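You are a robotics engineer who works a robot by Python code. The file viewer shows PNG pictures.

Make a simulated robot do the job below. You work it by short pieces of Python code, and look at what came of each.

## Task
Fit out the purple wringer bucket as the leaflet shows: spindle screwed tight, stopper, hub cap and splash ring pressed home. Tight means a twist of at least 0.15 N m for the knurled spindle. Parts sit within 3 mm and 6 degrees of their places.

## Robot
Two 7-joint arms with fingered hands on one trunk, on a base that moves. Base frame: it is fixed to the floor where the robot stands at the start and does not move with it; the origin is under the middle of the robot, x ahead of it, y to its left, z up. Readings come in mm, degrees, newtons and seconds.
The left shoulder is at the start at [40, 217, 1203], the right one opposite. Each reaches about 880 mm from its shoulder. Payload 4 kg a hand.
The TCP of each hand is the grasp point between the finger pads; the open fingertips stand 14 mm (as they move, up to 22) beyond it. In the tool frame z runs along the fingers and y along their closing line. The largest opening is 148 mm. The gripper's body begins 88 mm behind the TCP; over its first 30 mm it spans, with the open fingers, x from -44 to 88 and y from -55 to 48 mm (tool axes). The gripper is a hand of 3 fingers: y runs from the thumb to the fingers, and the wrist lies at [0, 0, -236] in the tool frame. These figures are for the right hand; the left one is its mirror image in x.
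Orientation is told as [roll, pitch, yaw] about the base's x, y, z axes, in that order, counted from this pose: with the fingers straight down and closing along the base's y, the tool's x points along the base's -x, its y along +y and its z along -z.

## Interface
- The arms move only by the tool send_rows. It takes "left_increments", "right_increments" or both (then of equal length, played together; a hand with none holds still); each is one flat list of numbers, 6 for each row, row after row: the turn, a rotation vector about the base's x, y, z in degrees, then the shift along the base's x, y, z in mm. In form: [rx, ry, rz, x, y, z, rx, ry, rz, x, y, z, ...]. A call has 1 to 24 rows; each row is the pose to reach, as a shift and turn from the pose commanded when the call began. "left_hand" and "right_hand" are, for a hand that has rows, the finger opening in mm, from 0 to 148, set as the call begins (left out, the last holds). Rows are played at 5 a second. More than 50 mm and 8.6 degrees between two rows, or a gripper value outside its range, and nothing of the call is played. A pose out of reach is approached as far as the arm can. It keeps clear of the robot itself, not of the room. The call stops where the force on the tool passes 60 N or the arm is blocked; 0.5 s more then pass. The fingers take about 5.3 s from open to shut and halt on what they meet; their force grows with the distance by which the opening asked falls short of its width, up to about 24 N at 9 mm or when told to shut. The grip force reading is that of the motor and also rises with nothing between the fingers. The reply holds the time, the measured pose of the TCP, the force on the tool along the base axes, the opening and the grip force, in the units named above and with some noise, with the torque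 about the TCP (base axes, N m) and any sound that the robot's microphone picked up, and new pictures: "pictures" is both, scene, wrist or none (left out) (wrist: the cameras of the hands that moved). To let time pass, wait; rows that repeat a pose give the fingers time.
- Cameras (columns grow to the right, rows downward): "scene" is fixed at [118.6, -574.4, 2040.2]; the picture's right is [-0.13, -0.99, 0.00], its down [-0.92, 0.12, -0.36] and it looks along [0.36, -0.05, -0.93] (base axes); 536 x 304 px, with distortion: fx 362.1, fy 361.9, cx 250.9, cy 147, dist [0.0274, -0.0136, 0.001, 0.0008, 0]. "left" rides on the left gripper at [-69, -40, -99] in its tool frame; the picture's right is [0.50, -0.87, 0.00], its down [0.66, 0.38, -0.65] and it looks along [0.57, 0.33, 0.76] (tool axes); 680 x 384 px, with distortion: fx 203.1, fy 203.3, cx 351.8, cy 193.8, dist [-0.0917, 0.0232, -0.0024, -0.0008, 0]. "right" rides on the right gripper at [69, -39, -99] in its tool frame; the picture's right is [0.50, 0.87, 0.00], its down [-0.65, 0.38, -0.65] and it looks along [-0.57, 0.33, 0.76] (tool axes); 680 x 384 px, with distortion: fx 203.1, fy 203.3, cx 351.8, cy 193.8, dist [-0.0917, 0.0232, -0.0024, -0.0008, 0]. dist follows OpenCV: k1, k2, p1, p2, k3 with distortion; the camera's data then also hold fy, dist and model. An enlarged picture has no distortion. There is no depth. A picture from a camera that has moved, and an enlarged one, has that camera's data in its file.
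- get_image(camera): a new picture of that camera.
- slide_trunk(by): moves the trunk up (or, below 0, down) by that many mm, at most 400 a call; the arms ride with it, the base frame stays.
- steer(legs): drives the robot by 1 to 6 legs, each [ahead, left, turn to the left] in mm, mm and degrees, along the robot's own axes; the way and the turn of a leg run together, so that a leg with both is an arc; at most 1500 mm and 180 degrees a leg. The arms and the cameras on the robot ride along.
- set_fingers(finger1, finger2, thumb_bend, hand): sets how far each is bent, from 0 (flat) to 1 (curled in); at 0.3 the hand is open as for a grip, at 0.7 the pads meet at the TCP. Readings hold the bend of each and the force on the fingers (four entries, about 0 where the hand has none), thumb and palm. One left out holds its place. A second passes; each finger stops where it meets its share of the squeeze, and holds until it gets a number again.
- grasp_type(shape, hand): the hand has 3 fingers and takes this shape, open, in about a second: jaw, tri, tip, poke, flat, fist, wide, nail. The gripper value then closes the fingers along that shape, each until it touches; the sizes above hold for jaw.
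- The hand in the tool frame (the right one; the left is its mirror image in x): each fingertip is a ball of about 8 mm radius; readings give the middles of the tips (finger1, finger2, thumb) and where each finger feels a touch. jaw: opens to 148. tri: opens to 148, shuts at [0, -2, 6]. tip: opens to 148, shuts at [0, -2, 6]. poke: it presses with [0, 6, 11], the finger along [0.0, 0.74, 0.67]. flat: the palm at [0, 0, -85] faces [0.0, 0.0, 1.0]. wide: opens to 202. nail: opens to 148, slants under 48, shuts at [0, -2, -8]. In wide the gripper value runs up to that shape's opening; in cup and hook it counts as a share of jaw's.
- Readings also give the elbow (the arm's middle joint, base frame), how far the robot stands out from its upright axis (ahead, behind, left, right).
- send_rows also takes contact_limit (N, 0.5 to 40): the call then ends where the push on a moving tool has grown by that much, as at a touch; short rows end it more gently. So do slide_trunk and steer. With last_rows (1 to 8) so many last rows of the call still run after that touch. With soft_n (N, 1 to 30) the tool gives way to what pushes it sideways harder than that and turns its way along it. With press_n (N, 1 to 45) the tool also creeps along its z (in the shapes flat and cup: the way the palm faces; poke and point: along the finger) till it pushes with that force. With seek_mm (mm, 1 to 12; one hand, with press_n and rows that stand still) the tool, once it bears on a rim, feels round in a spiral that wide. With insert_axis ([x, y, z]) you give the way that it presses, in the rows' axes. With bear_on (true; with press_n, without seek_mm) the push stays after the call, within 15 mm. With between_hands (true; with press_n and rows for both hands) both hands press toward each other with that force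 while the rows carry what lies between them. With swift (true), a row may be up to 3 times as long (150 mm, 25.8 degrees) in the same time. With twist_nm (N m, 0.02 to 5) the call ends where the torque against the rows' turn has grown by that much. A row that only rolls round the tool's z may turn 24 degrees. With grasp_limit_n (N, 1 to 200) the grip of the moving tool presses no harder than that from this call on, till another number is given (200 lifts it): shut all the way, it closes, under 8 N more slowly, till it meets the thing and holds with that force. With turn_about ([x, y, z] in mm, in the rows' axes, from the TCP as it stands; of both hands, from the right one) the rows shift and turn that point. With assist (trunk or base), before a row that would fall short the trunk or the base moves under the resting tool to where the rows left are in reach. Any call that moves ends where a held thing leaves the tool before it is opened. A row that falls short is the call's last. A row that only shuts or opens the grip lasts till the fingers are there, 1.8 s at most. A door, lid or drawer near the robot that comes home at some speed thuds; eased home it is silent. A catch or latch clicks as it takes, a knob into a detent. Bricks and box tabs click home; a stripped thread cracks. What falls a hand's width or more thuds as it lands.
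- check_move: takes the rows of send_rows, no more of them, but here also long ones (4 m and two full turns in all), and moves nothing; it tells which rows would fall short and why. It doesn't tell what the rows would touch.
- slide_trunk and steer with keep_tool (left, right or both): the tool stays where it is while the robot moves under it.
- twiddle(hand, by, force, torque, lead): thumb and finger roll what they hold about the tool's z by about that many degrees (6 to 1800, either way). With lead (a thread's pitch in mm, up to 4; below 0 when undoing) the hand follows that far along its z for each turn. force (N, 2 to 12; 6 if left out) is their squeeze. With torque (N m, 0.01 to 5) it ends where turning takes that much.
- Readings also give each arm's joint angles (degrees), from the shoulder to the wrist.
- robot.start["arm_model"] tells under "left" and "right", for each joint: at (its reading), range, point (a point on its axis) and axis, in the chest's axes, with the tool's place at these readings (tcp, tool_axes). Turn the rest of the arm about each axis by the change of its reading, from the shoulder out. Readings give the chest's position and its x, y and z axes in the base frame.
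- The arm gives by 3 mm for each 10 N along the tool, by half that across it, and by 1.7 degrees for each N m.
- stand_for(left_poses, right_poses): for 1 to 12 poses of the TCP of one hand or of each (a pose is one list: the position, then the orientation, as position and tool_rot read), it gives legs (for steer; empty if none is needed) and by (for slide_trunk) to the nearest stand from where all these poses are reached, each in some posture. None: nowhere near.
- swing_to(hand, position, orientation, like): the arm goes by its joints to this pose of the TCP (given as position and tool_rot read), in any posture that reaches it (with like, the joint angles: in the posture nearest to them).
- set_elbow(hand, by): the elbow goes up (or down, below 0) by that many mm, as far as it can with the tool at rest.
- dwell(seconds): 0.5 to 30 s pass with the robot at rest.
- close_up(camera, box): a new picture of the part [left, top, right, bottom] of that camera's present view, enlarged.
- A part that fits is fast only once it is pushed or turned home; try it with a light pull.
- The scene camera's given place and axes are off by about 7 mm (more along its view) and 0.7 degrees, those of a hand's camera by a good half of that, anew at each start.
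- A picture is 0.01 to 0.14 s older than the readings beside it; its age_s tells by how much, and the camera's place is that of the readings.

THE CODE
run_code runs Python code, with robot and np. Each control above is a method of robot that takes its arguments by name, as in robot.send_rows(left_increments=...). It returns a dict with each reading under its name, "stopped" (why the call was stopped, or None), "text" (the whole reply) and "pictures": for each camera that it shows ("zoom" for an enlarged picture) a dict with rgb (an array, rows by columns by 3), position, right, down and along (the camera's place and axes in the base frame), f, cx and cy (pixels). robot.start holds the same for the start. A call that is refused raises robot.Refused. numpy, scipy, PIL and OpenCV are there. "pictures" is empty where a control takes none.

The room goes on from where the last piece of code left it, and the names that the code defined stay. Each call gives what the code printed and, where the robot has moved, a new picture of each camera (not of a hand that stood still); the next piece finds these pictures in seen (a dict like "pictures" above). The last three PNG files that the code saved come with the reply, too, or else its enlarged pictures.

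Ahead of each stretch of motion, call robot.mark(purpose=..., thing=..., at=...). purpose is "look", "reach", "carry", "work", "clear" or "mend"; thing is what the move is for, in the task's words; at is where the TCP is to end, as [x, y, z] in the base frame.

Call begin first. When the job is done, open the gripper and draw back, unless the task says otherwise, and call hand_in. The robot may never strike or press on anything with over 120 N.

Request:
begin()

```text
The code runs in /workdir/runs/start0.
clock: 0.0
left_position: [445.0, -81.3, 1179.6]
left_tool_rot: [0.0, 0.0, -0.1]
left_contact_force: [-0.5, 0.0, -0.3]
left_torque: [0.04, -0.01, -0.01]
left_finger_gap: 147.9
left_gripper_force: 0.0
left_shape: jaw
left_bend: [0.3, 0.3, 0.3]
left_finger forces: [0.0, 0.0, 0.1, 0.0, 0.1, 0.1]
left_fingertips: [[-70.7, 41.4, 5.2], [71.0, 41.5, 6.4], [0.6, -82.7, 5.5]]
left_joint angles: [118.7, 0.1, -90.9, 77.6, -100.9, 116.8, -50.5]
left_elbow: [360.3, 187.3, 1377.8]
right_position: [328.4, -452.5, 1129.3]
right_tool_rot: [0.2, 0.1, -0.1]
right_contact_force: [-1.0, 0.2, -0.5]
right_torque: [0.01, 0.0, -0.01]
right_finger_gap: 148.0
right_gripper_force: 0.1
right_shape: jaw
right_bend: [0.3, 0.3, 0.3]
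right_finger forces: [0.1, 0.0, 0.0, 0.0, 0.1, 0.0]
right_fingertips: [[70.3, 41.1, 6.5], [-71.5, 40.5, 6.1], [-0.4, -82.1, 6.2]]
right_joint angles: [2.6, 113.8, 8.8, 115.2, -98.8, 108.9, 81.4]
right_elbow: [63.8, -547.8, 1352.6]
trunk travel left (down, up): [-374.0, 132.0]
robot x, y, heading: [0.7, 5.0, -0.2]
stands out: [540.0, 276.0, 276.0, 630.0]
chest position: [3.9, -3.2, 1201.1]
chest axes: [[1.0, 0.0, -0.0035], [0.0, 1.0, 0.0024], [0.0035, -0.0024, 1.0]]
at 0 s; pictures: scene, right, left
```

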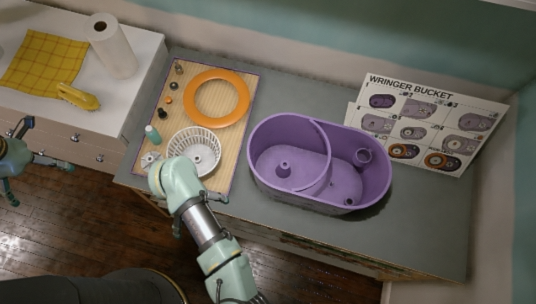

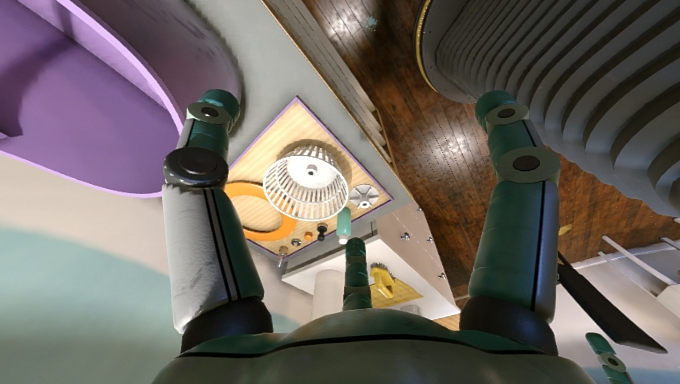

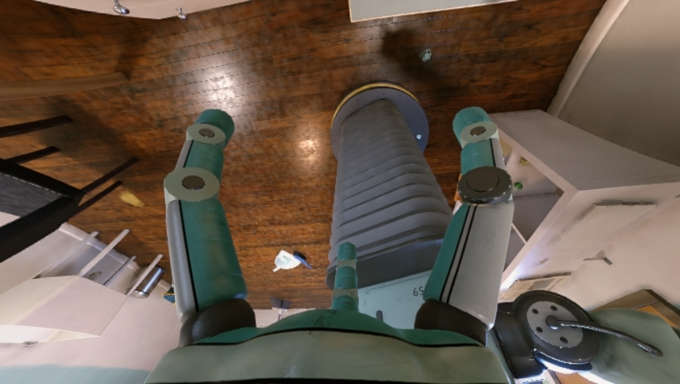

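```python
from PIL import Image
import cv2, json
def save(p,name,scale=1):
    im=Image.fromarray(p['rgb'] if isinstance(p,dict) else p)
    if scale!=1: im=im.resize((int(im.width*scale),int(im.height*scale)),Image.LANCZOS)
    im.save(name)
def zoom(cam,box,name=None):
    r=robot.close_up(camera=cam,box=box)
    p=r['pictures']['zoom']
    if name: save(p,name)
    return p
p=zoom('scene',[335,65,520,185],'a.png');print({k:v for k,v in p.items() if k!='rgb'},p['rgb'].shape)
p=zoom('scene',[120,50,270,210],'b.png');print({k:v for k,v in p.items() if k!='rgb'},p['rgb'].shape)
p=zoom('scene',[235,100,405,225],'c.png');print({k:v for k,v in p.items() if k!='rgb'},p['rgb'].shape)
print(robot.start.keys())
print(robot.start['arm_model'])
```

```text
{'position': array([ 118.6, -574.4, 2040.2]), 'right': array([-0.1325, -0.9912,  0.    ]), 'down': array([-0.9249,  0.1236, -0.3596]), 'along': array([ 0.3565, -0.0477, -0.9331]), 'f': 925.6, 'cx': -179.1, 'cy': 209.2, 'age_s': 0.036} (306, 536, 3)
{'position': array([ 118.6, -574.4, 2040.2]), 'right': array([-0.1325, -0.9912,  0.    ]), 'down': array([-0.9249,  0.1236, -0.3596]), 'along': array([ 0.3565, -0.0477, -0.9331]), 'f': 693.4, 'cx': 374.6, 'cy': 185.6, 'age_s': 0.036} (306, 536, 3)
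{'position': array([ 118.6, -574.4, 2040.2]), 'right': array([-0.1325, -0.9912,  0.    ]), 'down': array([-0.9249,  0.1236, -0.3596]), 'along': array([ 0.3565, -0.0477, -0.9331]), 'f': 887.7, 'cx': 99.5, 'cy': 115.2, 'age_s': 0.036} (306, 536, 3)
dict_keys(['stopped', 'text', 'clock', 'left_position', 'left_tool_rot', 'left_contact_force', 'left_torque', 'left_finger_gap', 'left_gripper_force', 'left_shape', 'left_bend', 'left_finger forces', 'left_fingertips', 'left_joint angles', 'left_elbow', 'right_position', 'right_tool_rot', 'right_contact_force', 'right_torque', 'right_finger_gap', 'right_gripper_force', 'right_shape', 'right_bend', 'right_finger forces', 'right_fingertips', 'right_joint angles', 'right_elbow', 'trunk travel left (down, up)', 'robot x, y, heading', 'stands out', 'chest position', 'chest axes', 'pictures', 'arm_model'])
{'left': {'at': [118.71, 0.06, -90.93, 77.6, -100.94, 116.76, -50.47], 'range': [[-66.0, 170.0], [-23.0, 147.0], [-147.0, 147.0], [2.0, 144.0], [-164.0, 164.0], [-164.0, 164.0], [-172.0, 172.0]], 'point': [[35.7, 149.2, 0.6], [35.7, 219.4, 0.4], [131.7, 219.6, 53.4], [355.7, 190.1, 176.7], [398.8, 109.9, 199.2], [435.9, -74.5, 216.7], [436.3, -74.7, 161.7]], 'axis': [[0.0, -1.0, 0.0024], [-0.4834, 0.0021, 0.8754], [-0.8754, -0.0022, -0.4834], [0.4834, 0.0142, -0.8753], [-0.1965, 0.9761, -0.0927], [0.5476, 0.6702, 0.501], [-0.0065, 0.004, 1.0]], 'slides': [False, False, False, False, False, False, False], 'tcp': [437.5, -75.4, -19.0], 'tool_axes': [[-1.0, -0.0005, -0.0065], [-0.0004, 1.0, -0.004], [0.0065, -0.004, -1.0]]}, 'right': {'at': [2.58, 113.8, 8.77, 115.16, -98.84, 108.94, 81.43], 'range': [[-66.0, 170.0], [-23.0, 147.0], [-147.0, 147.0], [2.0, 144.0], [-164.0, 164.0], [-164.0, 164.0], [-172.0, 172.0]], 'point': [[35.7, -143.6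, 1.3], [35.7, -213.7, 1.5], [33.6, -313.9, 45.9], [58.0, -545.7, 155.1], [149.7, -530.2, 168.2], [318.8, -446.2, 167.7], [319.2, -446.4, 112.7]], 'axis': [[0.0, -1.0, 0.0024], [-0.9988, -0.0001, -0.0486], [-0.0196, -0.914, 0.4052], [-0.1962, 0.4009, 0.8949], [0.8957, 0.4447, -0.0029], [0.1326, 0.8544, -0.5024], [0.0062, -0.0036, -1.0]], 'slides': [False, False, False, False, False, False, False], 'tcp': [320.3, -447.1, -68.0], 'tool_axes': [[-1.0, 0.0006, -0.0062], [0.0007, 1.0, -0.0036], [0.0062, -0.0036, -1.0]]}}
at 0 s; pictures: a.png, b.png, c.png
```

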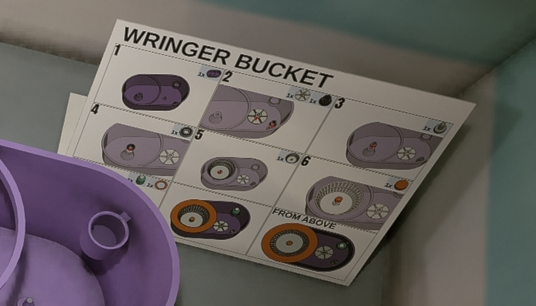

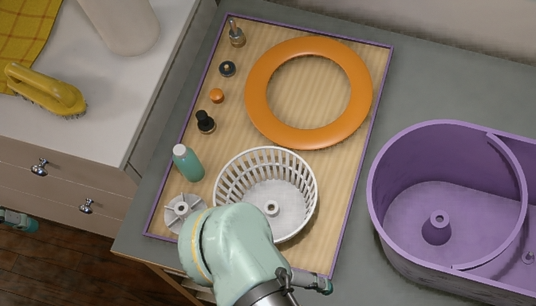

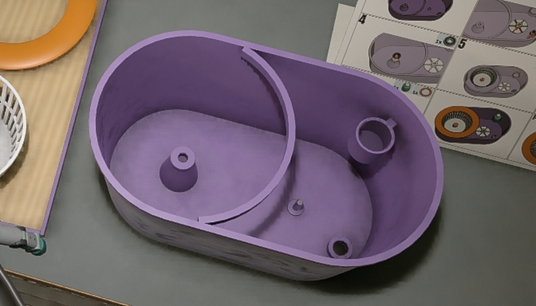

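```python
def zz(cam,cx,cy,w=89,h=50):
    return zoom(cam,[cx-w/2,cy-h/2,cx+w/2,cy+h/2])
def montage(ps,cols,name,scale=1):
    ims=[p['rgb'] if isinstance(p,dict) else p for p in ps]
    while len(ims)%cols: ims.append(np.zeros_like(ims[0]))
    m=np.vstack([np.hstack(ims[i:i+cols]) for i in range(0,len(ims),cols)])
    save(m,name,scale)
ps=[zz('scene',*c,w=60,h=34) for c in [(385,97),(422,108),(476,119),(378,123),(415,134),(462,143),(400,150),(445,160)]]
print([p['f'] for p in ps])
montage(ps[:4],2,'a.png',1.5);montage(ps[4:],2,'b.png',1.5)
```

```text
[3261.5, 3269.6, 3277.7, 3265.0, 3269.6, 3277.7, 3269.6, 3277.7]
at 0 s; pictures: a.png, b.png
```

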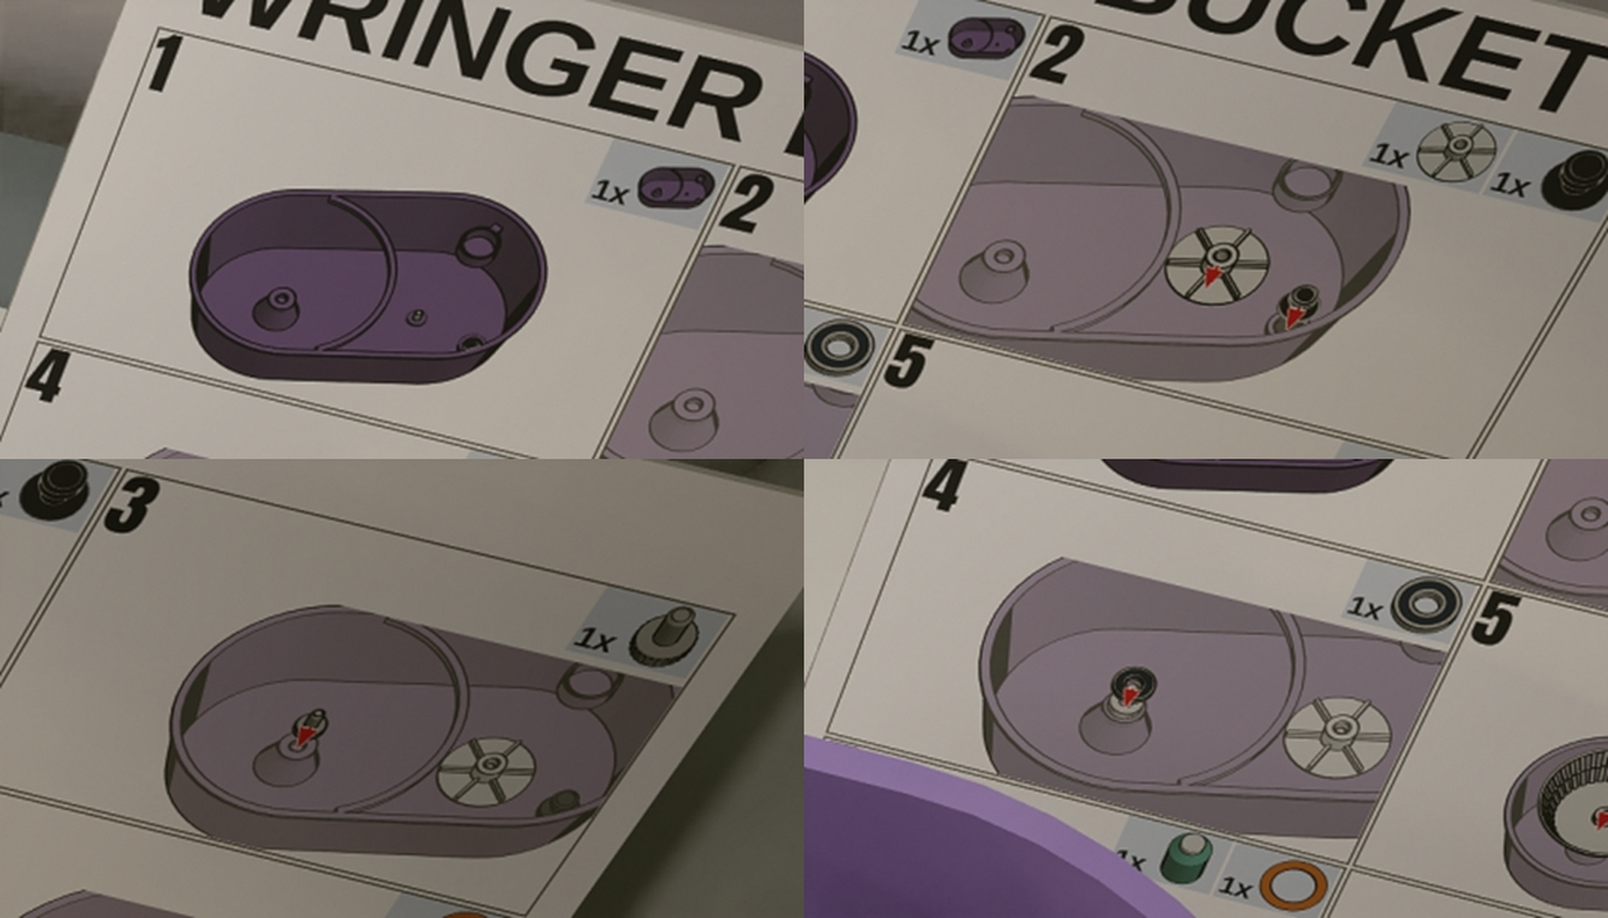

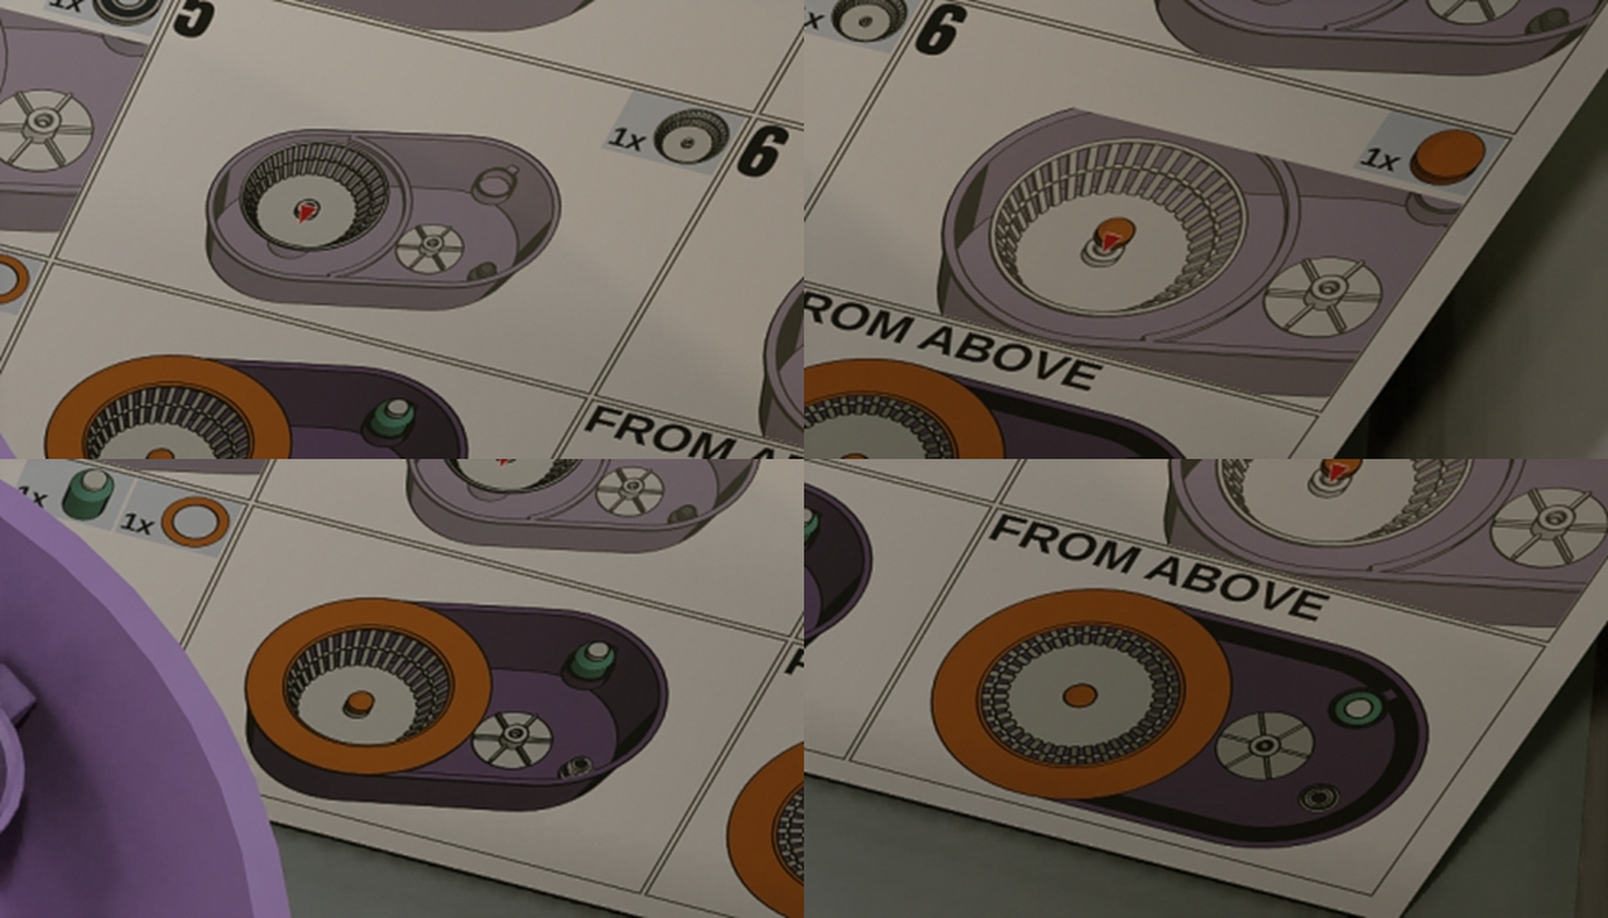

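```python
S={}
for n,c in dict(spin=(177,76),cap=(165,106),bot=(152,135),wheel=(152,162),ped=(284,170),pin=(331,186),drain=(349,201),hold=(363,158)).items():
    S[n]=zz('scene',*c,w=60,h=34)
montage([S[k] for k in ['spin','cap','bot','wheel']],2,'a.png',1.5);montage([S[k] for k in ['ped','pin','drain','hold']],2,'b.png',1.5)
R0=zoom('right',[215,90,400,280],'c.png');print({k:v for k,v in R0.items() if k!='rgb'},R0['rgb'].shape)
save(R0,'c.png',2)
```

```text
{'position': array([ 258.8, -492.4, 1227.2]), 'right': array([-0.4986,  0.8667,  0.0015]), 'down': array([0.6566, 0.3766, 0.6535]), 'along': array([ 0.5658,  0.3269, -0.7569]), 'f': 389.6, 'cx': 431.0, 'cy': 209.5, 'age_s': 0.023} (385, 680, 3)
at 0 s; pictures: a.png, b.png, c.png
```

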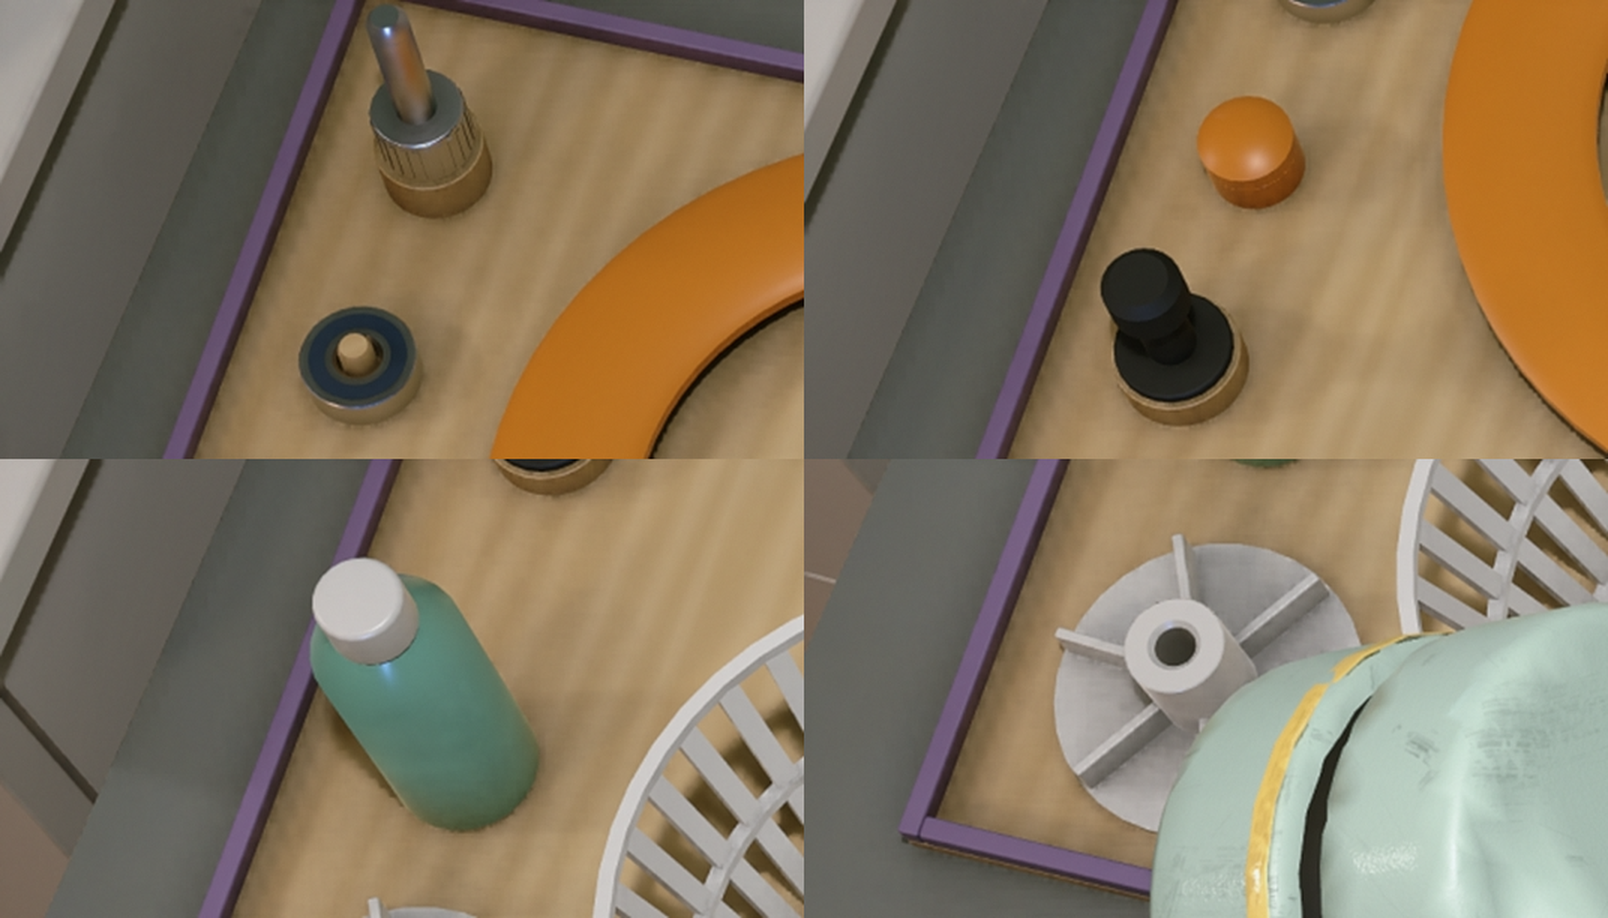

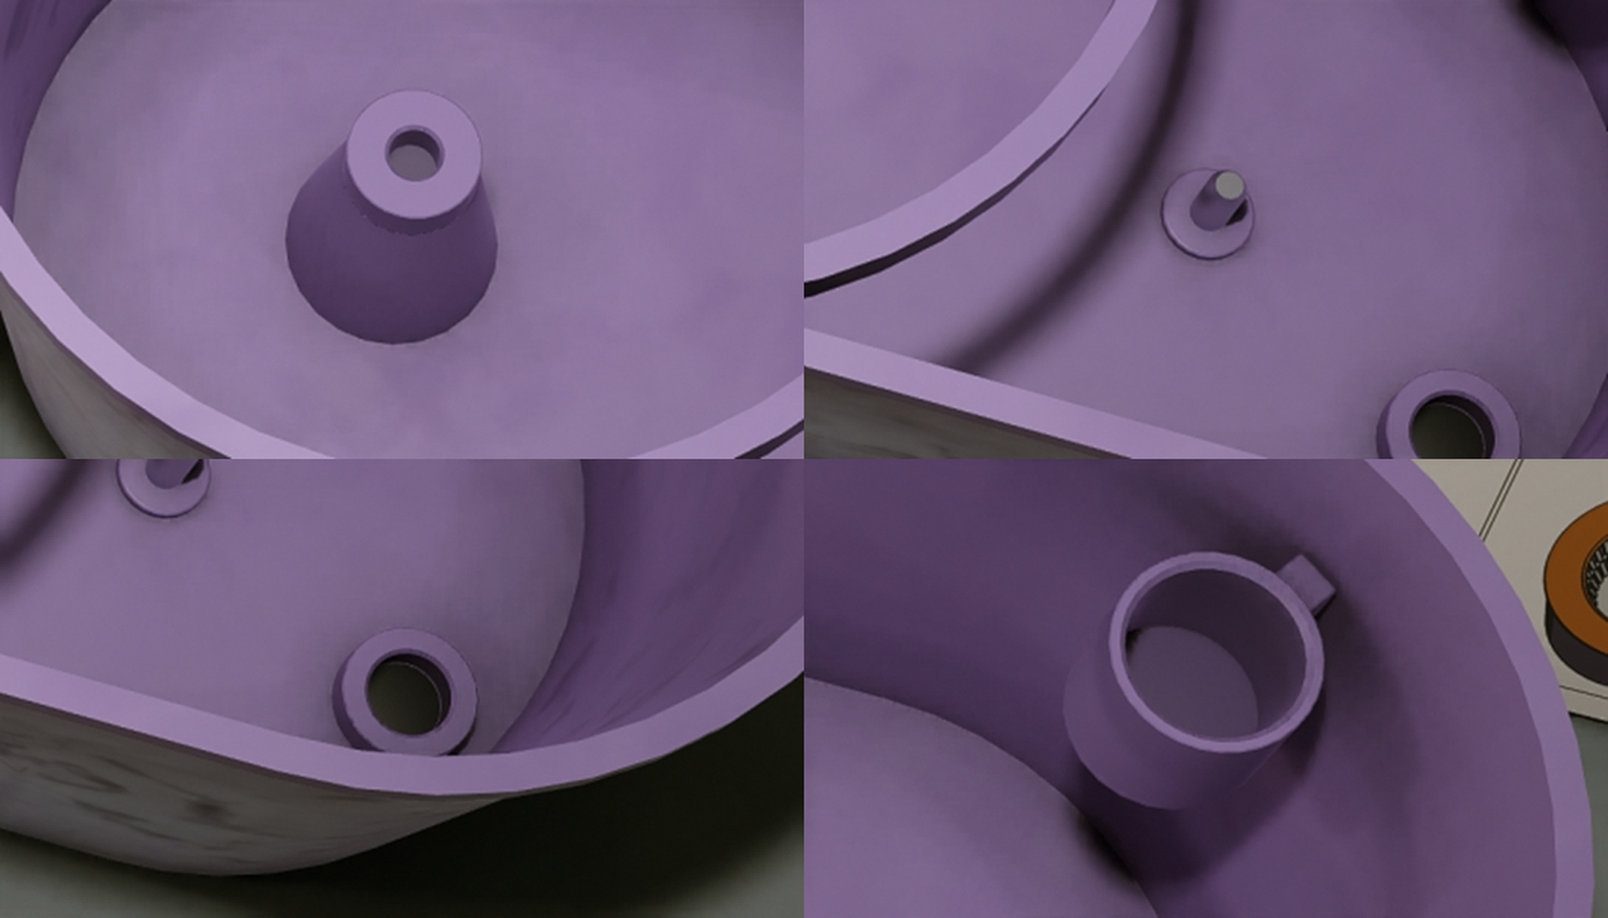

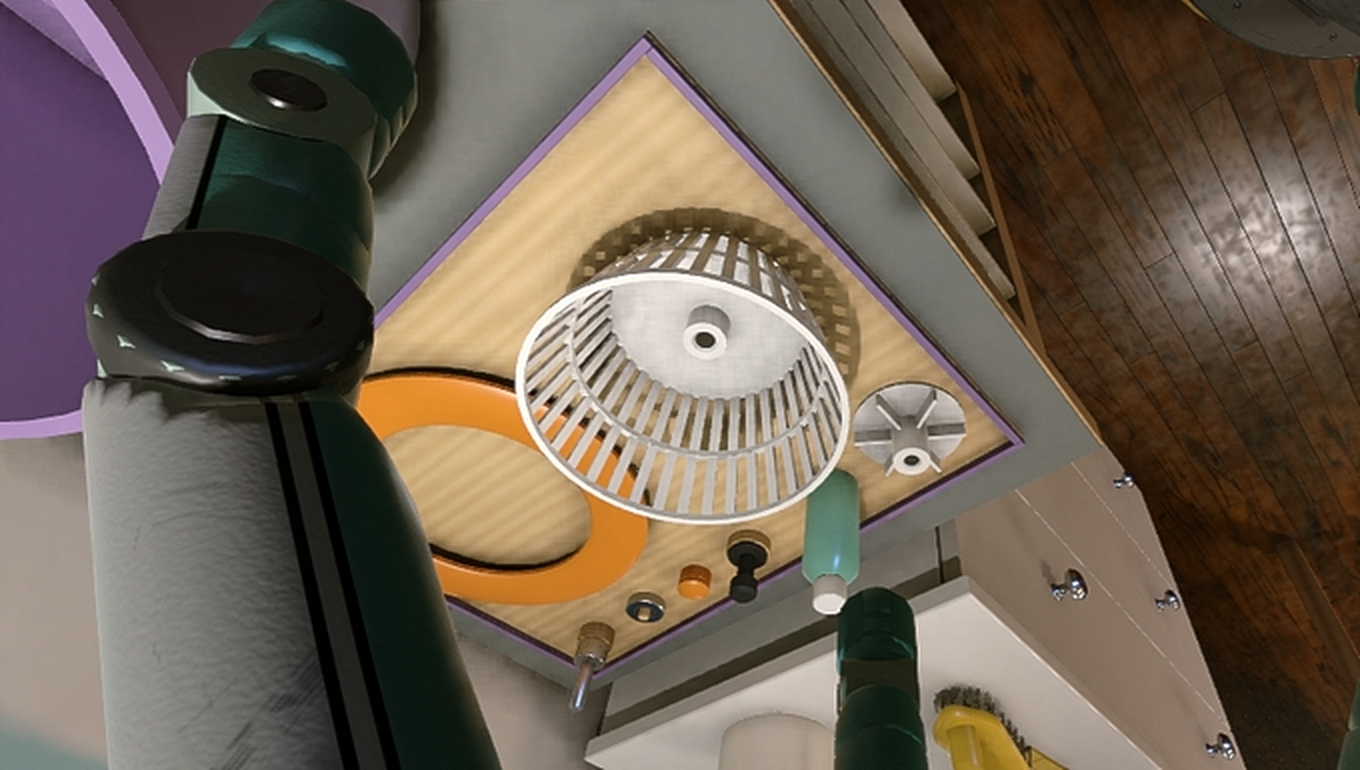

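```python
R={}
for n,c in dict(spin=(291,249),stop=(325,236),wheel=(365,199),bask=(310,172)).items():
    R[n]=zz('right',*c,w=60,h=34)
montage([R[k] for k in ['spin','stop','wheel','bask']],2,'a.png',1)
for k in R: print(k,R[k]['f'],R[k]['rgb'].shape)
def ray(p,u,v):
    d=p['along']+p['right']*(u-p['cx'])/p['f']+p['down']*(v-p['cy'])/p['f']
    return np.array(p['position'],float),d/np.linalg.norm(d)
def proj(p,X):
    d=np.asarray(X,float)-p['position']
    z=d@p['along']
    return np.stack([p['cx']+p['f']*(d@p['right'])/z,p['cy']+p['f']*(d@p['down'])/z],-1)
def atz(p,u,v,z):
    o,d=ray(p,u,v);return o+d*(z-o[2])/d[2]
def tri(rays):
    A=np.zeros((3,3));b=np.zeros(3)
    for o,d in rays:
        M=np.eye(3)-np.outer(d,d);A+=M;b+=M@o
    X=np.linalg.solve(A,b)
    return X,[float(np.linalg.norm(np.cross(X-o,d))) for o,d in rays]
np.set_printoptions(precision=2,suppress=True)
print({k:v for k,v in robot.start['pictures']['right'].items() if k!='rgb'})
```

```text
spin 2164.9 (385, 680, 3)
stop 2236.4 (385, 680, 3)
wheel 2288.7 (385, 680, 3)
bask 2265.9 (385, 680, 3)
{'position': array([ 258.8, -492.4, 1227.2]), 'right': array([-0.5 ,  0.87,  0.  ]), 'down': array([0.66, 0.38, 0.65]), 'along': array([ 0.57,  0.33, -0.76]), 'f': 203.1, 'cx': 351.8, 'cy': 193.8, 'fy': 203.3, 'dist': array([-0.09,  0.02, -0.  , -0.  ,  0.  ]), 'model': 'radial', 'age_s': 0.023}
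at 0 s; pictures: a.png
```

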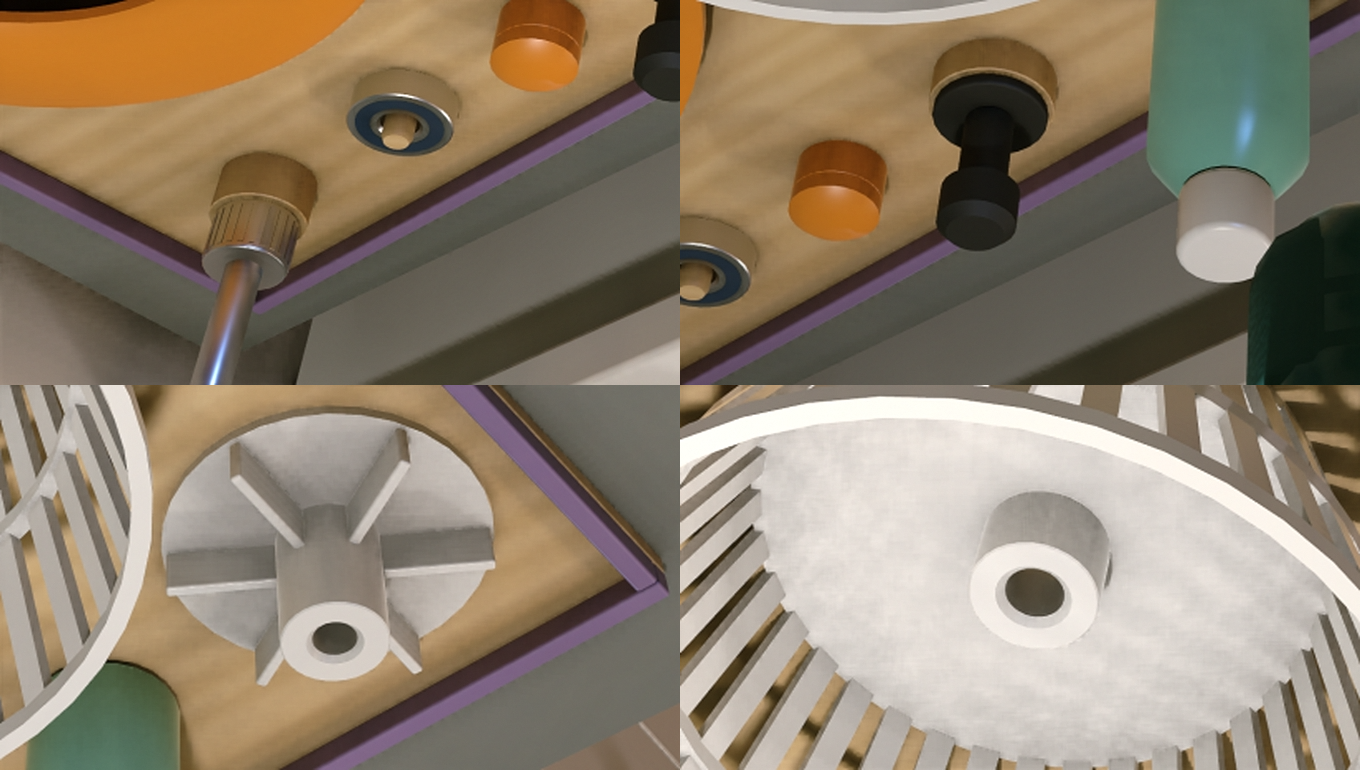

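```python
def sp(n,u,v): return ray(S[n],((u%804)+.5)/1.5-.5,((v%459)+.5)/1.5-.5)
def rp(n,u,v): return ray(R[n],u%680,v%385)
pairs=dict(wheel=(sp('wheel',1174,646),rp('wheel',335,641)),
bottle=(sp('bot',358,599),rp('stop',1224,253)),
stopper=(sp('cap',1142,280),rp('stop',977,228)),
cap=(sp('cap',1247,138),rp('stop',834,208)),
peg=(sp('spin',353,347),rp('spin',398,138)),
bear=(sp('spin',358,355),rp('spin',400,124)),
collar=(sp('spin',417,108),rp('spin',245,261)),
corner=(sp('wheel',903,832),rp('wheel',667,593)),
wheelbase=(sp('wheel',1210,690),rp('wheel',329,540)))
for k,v in pairs.items(): print(k,*tri(v))
```

```text
wheel [ 585.25 -268.54  817.92] [5.42301620325551, 5.423016203255462]
bottle [ 668.47 -288.63  897.02] [4.828848128073221, 4.828848128073141]
stopper [ 769.33 -317.4   834.75] [5.117185913139005, 5.117185913139027]
cap [ 833.7  -341.64  794.52] [4.404517978366172, 4.404517978366149]
peg [ 895.43 -365.48  794.84] [4.3952124188121005, 4.395212418812338]
bear [ 896.3  -365.79  788.79] [4.400129295398399, 4.400129295398349]
collar [ 963.31 -392.05  812.89] [4.102941361105299, 4.102941361105142]
corner [ 549.16 -189.68  794.15] [6.579828326486094, 6.5798283264859565]
wheelbase [ 585.76 -268.15  779.42] [5.720979312012073, 5.720979312011983]
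at 0 s; pictures: none, as the robot has not moved
```

```python
def projd(p,X):
    d=np.asarray(X,float)-p['position']
    z=d@p['along'];x=(d@p['right'])/z;y=(d@p['down'])/z
    if 'dist' in p:
        k1,k2,p1,p2,k3=p['dist'];r2=x*x+y*y;g=1+k1*r2+k2*r2*r2+k3*r2**3
        x,y=x*g+2*p1*x*y+p2*(r2+2*x*x),y*g+p1*(r2+2*y*y)+2*p2*x*y
    return np.stack([p['cx']+p['f']*x,p['cy']+p.get('fy',p['f'])*y],-1)
def ortho(p,z,xr,yr,res,grid=100):
    xs=np.arange(xr[1],xr[0],-res);ys=np.arange(yr[1],yr[0],-res)
    Y,X=np.meshgrid(ys,xs)
    uv=projd(p,np.stack([X,Y,np.full(X.shape,z)],-1)).astype(np.float32)
    im=cv2.remap(p['rgb'],uv[...,0],uv[...,1],cv2.INTER_CUBIC).copy()
    if grid:
        for x in np.arange(np.ceil(xr[0]/grid)*grid,xr[1],grid):
            r=int(round((xr[1]-x)/res));cv2.line(im,(0,r),(im.shape[1],r),(0,255,255),1);cv2.putText(im,str(int(x)),(2,r-2),0,.4,(255,255,0),1)
        for y in np.arange(np.ceil(yr[0]/grid)*grid,yr[1],grid):
            c=int(round((yr[1]-y)/res));cv2.line(im,(c,0),(c,im.shape[0]),(0,255,255),1);cv2.putText(im,str(int(y)),(c+2,12),0,.4,(255,255,0),1)
    return im
sc=robot.start['pictures']['scene']
save(ortho(sc,776,(-200,1300),(-1500,300),1.5),'a.png')
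for n,u,v,z in [('ped',392,240,782),('pin',1208,215,782),('drain',404,700,782)]:
    o,d=sp(n,u,v);print(n,o+d*(z-o[2])/d[2])
B=zoom('scene',[235,100,405,225]);save(B,'b.png',3)
```

```text
ped [ 492.2  -742.88  782.  ]
pin [ 417.53 -903.46  782.  ]
drain [ 349.2  -952.76  782.  ]
at 0 s; pictures: a.png, b.png
```

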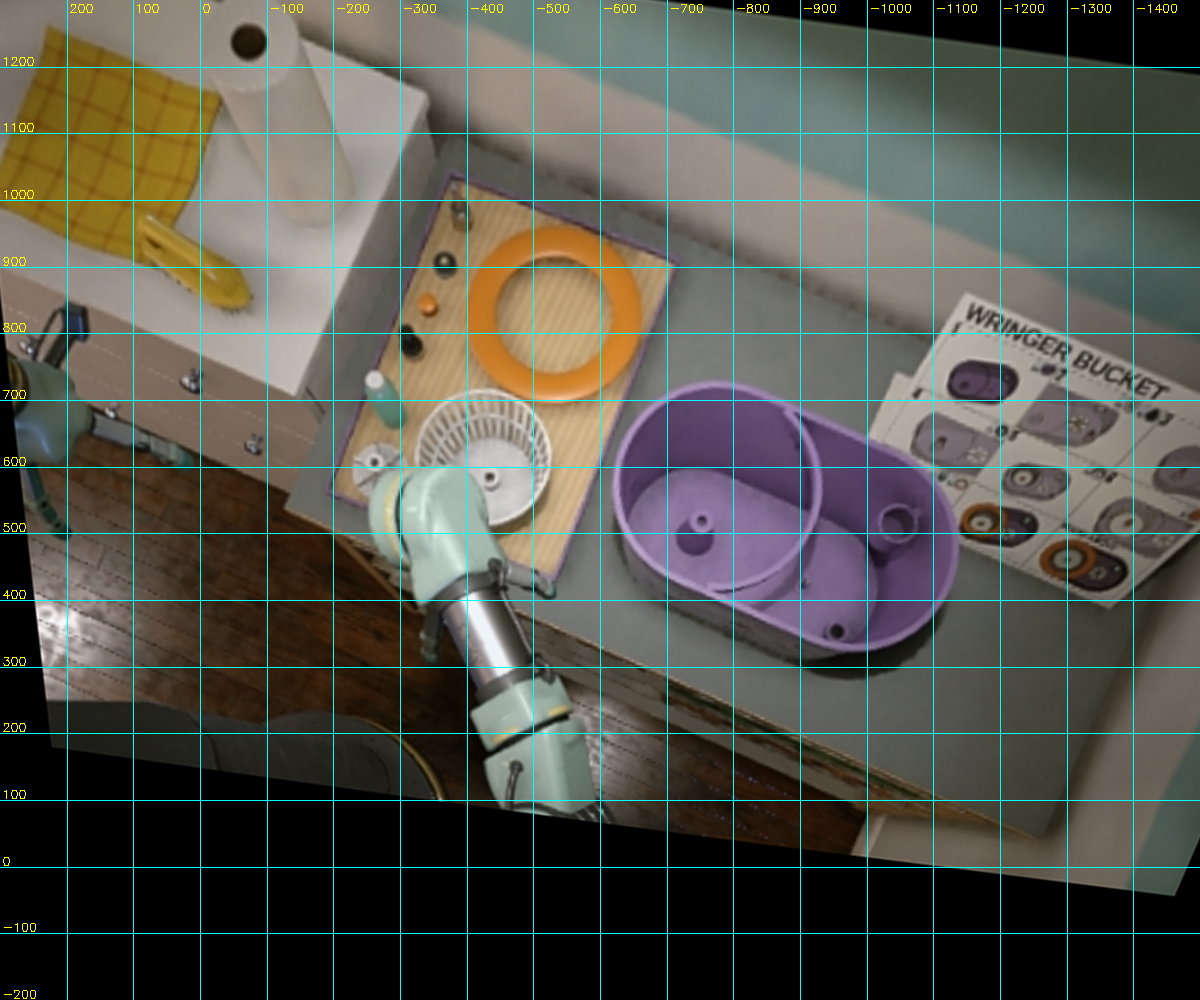

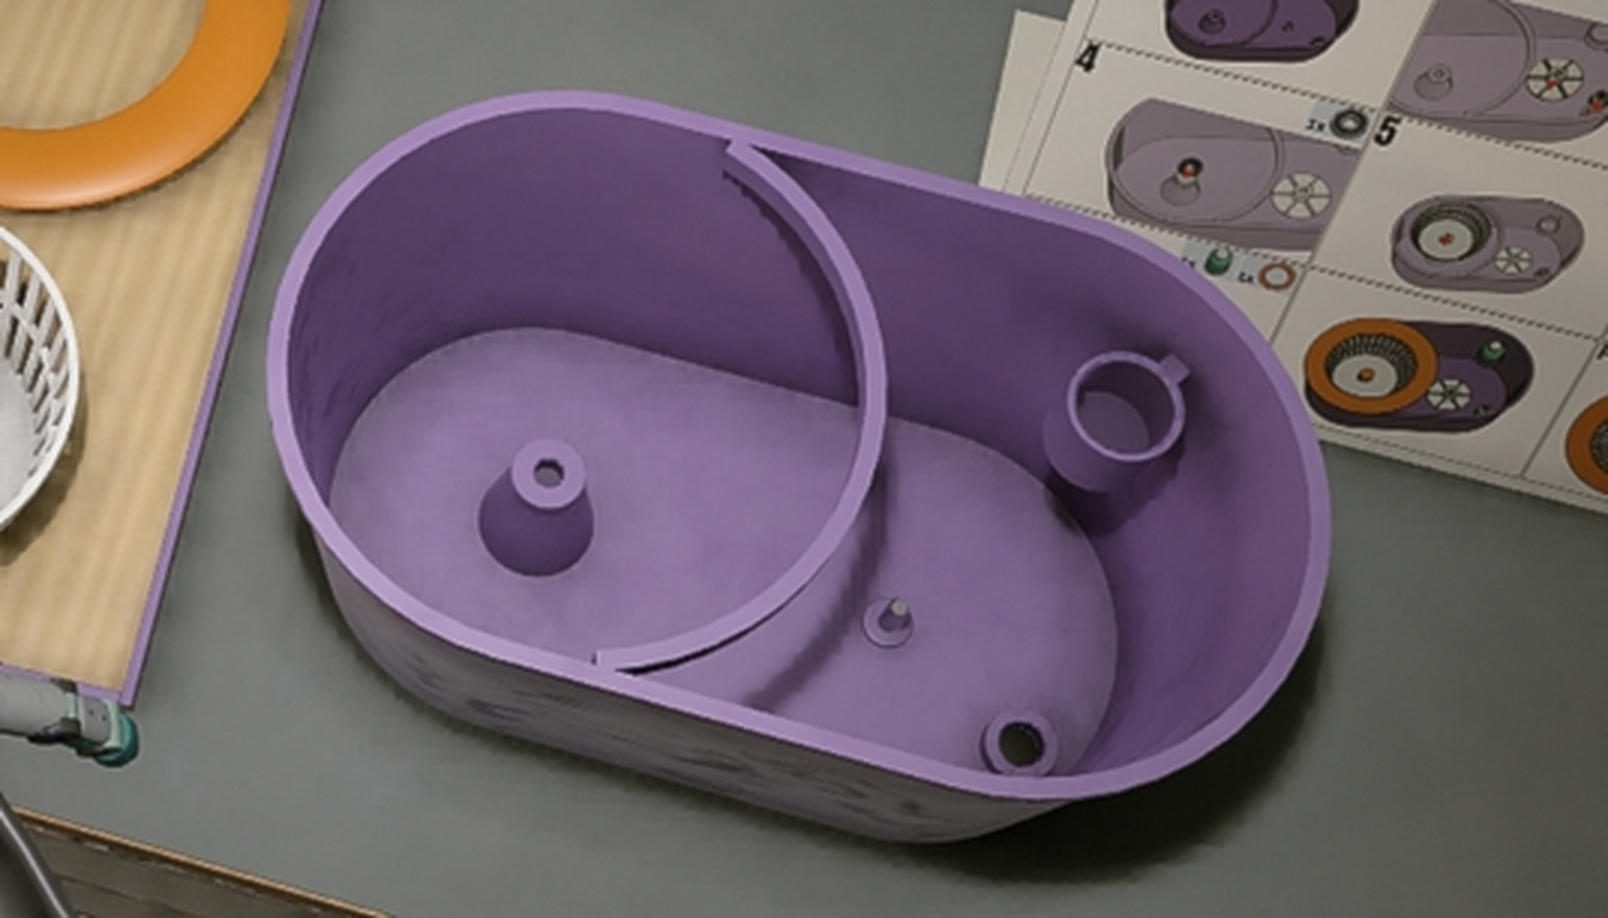

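```python
from scipy.optimize import least_squares
from scipy.spatial.transform import Rotation as Rot
def onaxis(r,xy):
    o,d=r
    t=((np.array(xy[:2])-o[:2])@d[:2])/(d[:2]@d[:2]);X=o+t*d
    return X,np.linalg.norm(X[:2]-xy[:2])
def rz(r,z):
    o,d=r;return o+d*(z-o[2])/d[2]
zf=778
ped=rz(sp('ped',392,240),zf);print('ped base',ped,'top',onaxis(sp('ped',414,154),ped))
pin=rz(sp('pin',1207,214),zf+2);print('pin',pin,'top',onaxis(sp('pin',1229,184),pin))
print('drain',rz(sp('drain',408,690),zf+10))
pts=np.array([(267,365),(305,225),(400,135),(560,90),(650,105),(1090,218),(1200,280),(1310,420),(1330,520),(1290,660),(1180,760),(1040,801),(900,776),(600,692),(450,645),(340,565),(285,470)])/3-1/3
def stad(P,c,a,L):
    e=np.array([np.cos(a),np.sin(a)]);t=np.clip((P-c)@e,0,L)
    return np.linalg.norm(P-c-t[:,None]*e,axis=1)
def res(x):
    P=np.array([atz(B,u,v,x[0])[:2] for u,v in pts])
    return stad(P,ped[:2],x[1],x[2])-x[3]
f=least_squares(res,[930,np.radians(-113),180,130]);print(f.x,np.degrees(f.x[1]),f.fun)
zr=f.x[0]
for u,v in [(288,365),(560,108),(1310,520),(1040,783),(865,400),(886,400)]:
    P=atz(B,u/3-1/3,v/3-1/3,zr);print(P,stad(P[None,:2],ped[:2],f.x[1],f.x[2]),np.linalg.norm(P[:2]-ped[:2]))
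for u,v in [(332,490),(540,328),(1115,640),(960,432)]:
    P=atz(B,u/3-1/3,v/3-1/3,zf);print('floor',P,stad(P[None,:2],ped[:2],f.x[1],f.x[2]))
c2=ped[:2]+f.x[2]*np.array([np.cos(f.x[1]),np.sin(f.x[1])]);print(c2)
for z in [850,870,890,910]:
    h=rz(sp('hold',1216,652),z);w=rz(sp('hold',1319,572),z);print(z,h,np.linalg.norm(h[:2]-c2),np.linalg.norm(w[:2]-c2),onaxis(sp('hold',1170,710),h))
def size(n,px,X): return px/1.5/S[n]['f']*((np.array(X)-S[n]['position'])@S[n]['along'])
print('ped top dia',size('ped',136,[*ped[:2],840]),'hole',size('ped',58,[*ped[:2],840]))
print('pin dia',size('pin',43,pin),size('pin',28,pin),'drain',size('drain',135,pin),size('drain',86,pin))
print('hold',size('hold',181,h),'bottle',size('bot',158,[668,-288,830]),size('bot',90,[668,-288,897]))
print('wheel',size('wheel',305,[585,-268,780]),size('wheel',98,[585,-268,818]),size('wheel',40,[585,-268,818]))
print('stopper',size('cap',84,[769,-317,830]),size('cap',118,[769,-317,795]),'cap',size('cap',98,[833,-341,794]))
print('bear',size('spin',118,[896,-365,789]),size('spin',48,[896,-365,789]),'collar',size('spin',98,[963,-392,812]),size('spin',40,[963,-392,812]))
```

```text
ped base [ 493.39 -743.42  778.  ] top (array([ 493.6 , -742.96,  851.73]), np.float64(0.49755962798605247))
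pin [ 418.31 -903.78  780.  ] top (array([ 418.54, -903.57,  809.06]), np.float64(0.3115708991893924))
drain [ 350.54 -952.59  788.  ]
[989.16  -1.98 182.21 131.52] -113.67636785198205 [ 0.04  2.14  1.2   0.58 -1.74 -1.36 -1.53  1.62  1.61 -0.59 -2.37  0.08
  0.2   0.06 -0.2   0.46 -0.2 ]
[ 512.56 -622.22  989.16] [122.7] 122.70336171617986
[ 616.08 -756.09  989.16] [123.34] 123.34062241775885
[  388.91 -1031.25   989.16] [124.94] 306.2052996023066
[ 296.69 -895.49  989.16] [124.41] 248.62689063353642
[ 464.9  -860.21  989.16] [20.81] 120.21926083807888
[ 463.73 -868.95  989.16] [23.25] 128.9871436525853
floor [ 522.89 -644.82  778.  ] [102.91]
floor [ 594.67 -761.68  778.  ] [102.91]
floor [  396.32 -1012.48   778.  ] [104.95]
floor [ 511.41 -961.32  778.  ] [104.5]
[ 420.22 -910.29]
850 [  490.77 -1020.39   850.  ] 130.76336022801237 167.4023198166812 (array([  490.21, -1020.85,   805.6 ]), np.float64(0.7213329783666549))
870 [  484.51 -1012.9    870.  ] 121.0854079329807 157.12347694538323 (array([  483.97, -1013.35,   826.35]), np.float64(0.7092117722102473))
890 [  478.26 -1005.4    890.  ] 111.42194010917349 146.8571540535233 (array([  477.72, -1005.85,   847.1 ]), np.float64(0.6970905660539273))
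910 [ 472.01 -997.91  910.  ] 101.77708262820623 136.60617390106492 (array([ 471.48, -998.34,  867.84]), np.float64(0.684969359897447))
ped top dia 35.33078427086801 hole 15.067540350811353
pin dia 11.448778139842846 7.455018323618598 drain 35.894157087745945 22.86590747811964
hold 44.44197472503649 bottle 42.54853601100639 23.081126224357792
wheel 83.14388934064355 26.0015465861722 10.612876157621306
stopper 23.29796287591376 33.52052009911272 cap 28.340726631915526
bear 34.85995035675676 14.180318789189192 collar 29.026395041441443 11.847508180180183
at 0 s; pictures: none, as the robot has not moved
```

```python
a=zoom('scene',[110,145,290,304]);b=zoom('scene',[0,100,120,220])
montage([a,b],1,'a.png',2)
L1=zoom('left',[440,100,680,384]);L2=zoom('right',[250,0,520,200])
montage([L1,L2],1,'b.png',1.8)
L3=zoom('right',[480,200,680,384]);L4=zoom('right',[0,0,260,260])
montage([L3,L4],1,'c.png',1.8)
r=robot.get_image(camera='right');print(r.keys(),r['text'])
```

```text
dict_keys(['stopped', 'text', 'taken', 'pictures']) taken
at 0 s; pictures: a.png, b.png, c.png
```

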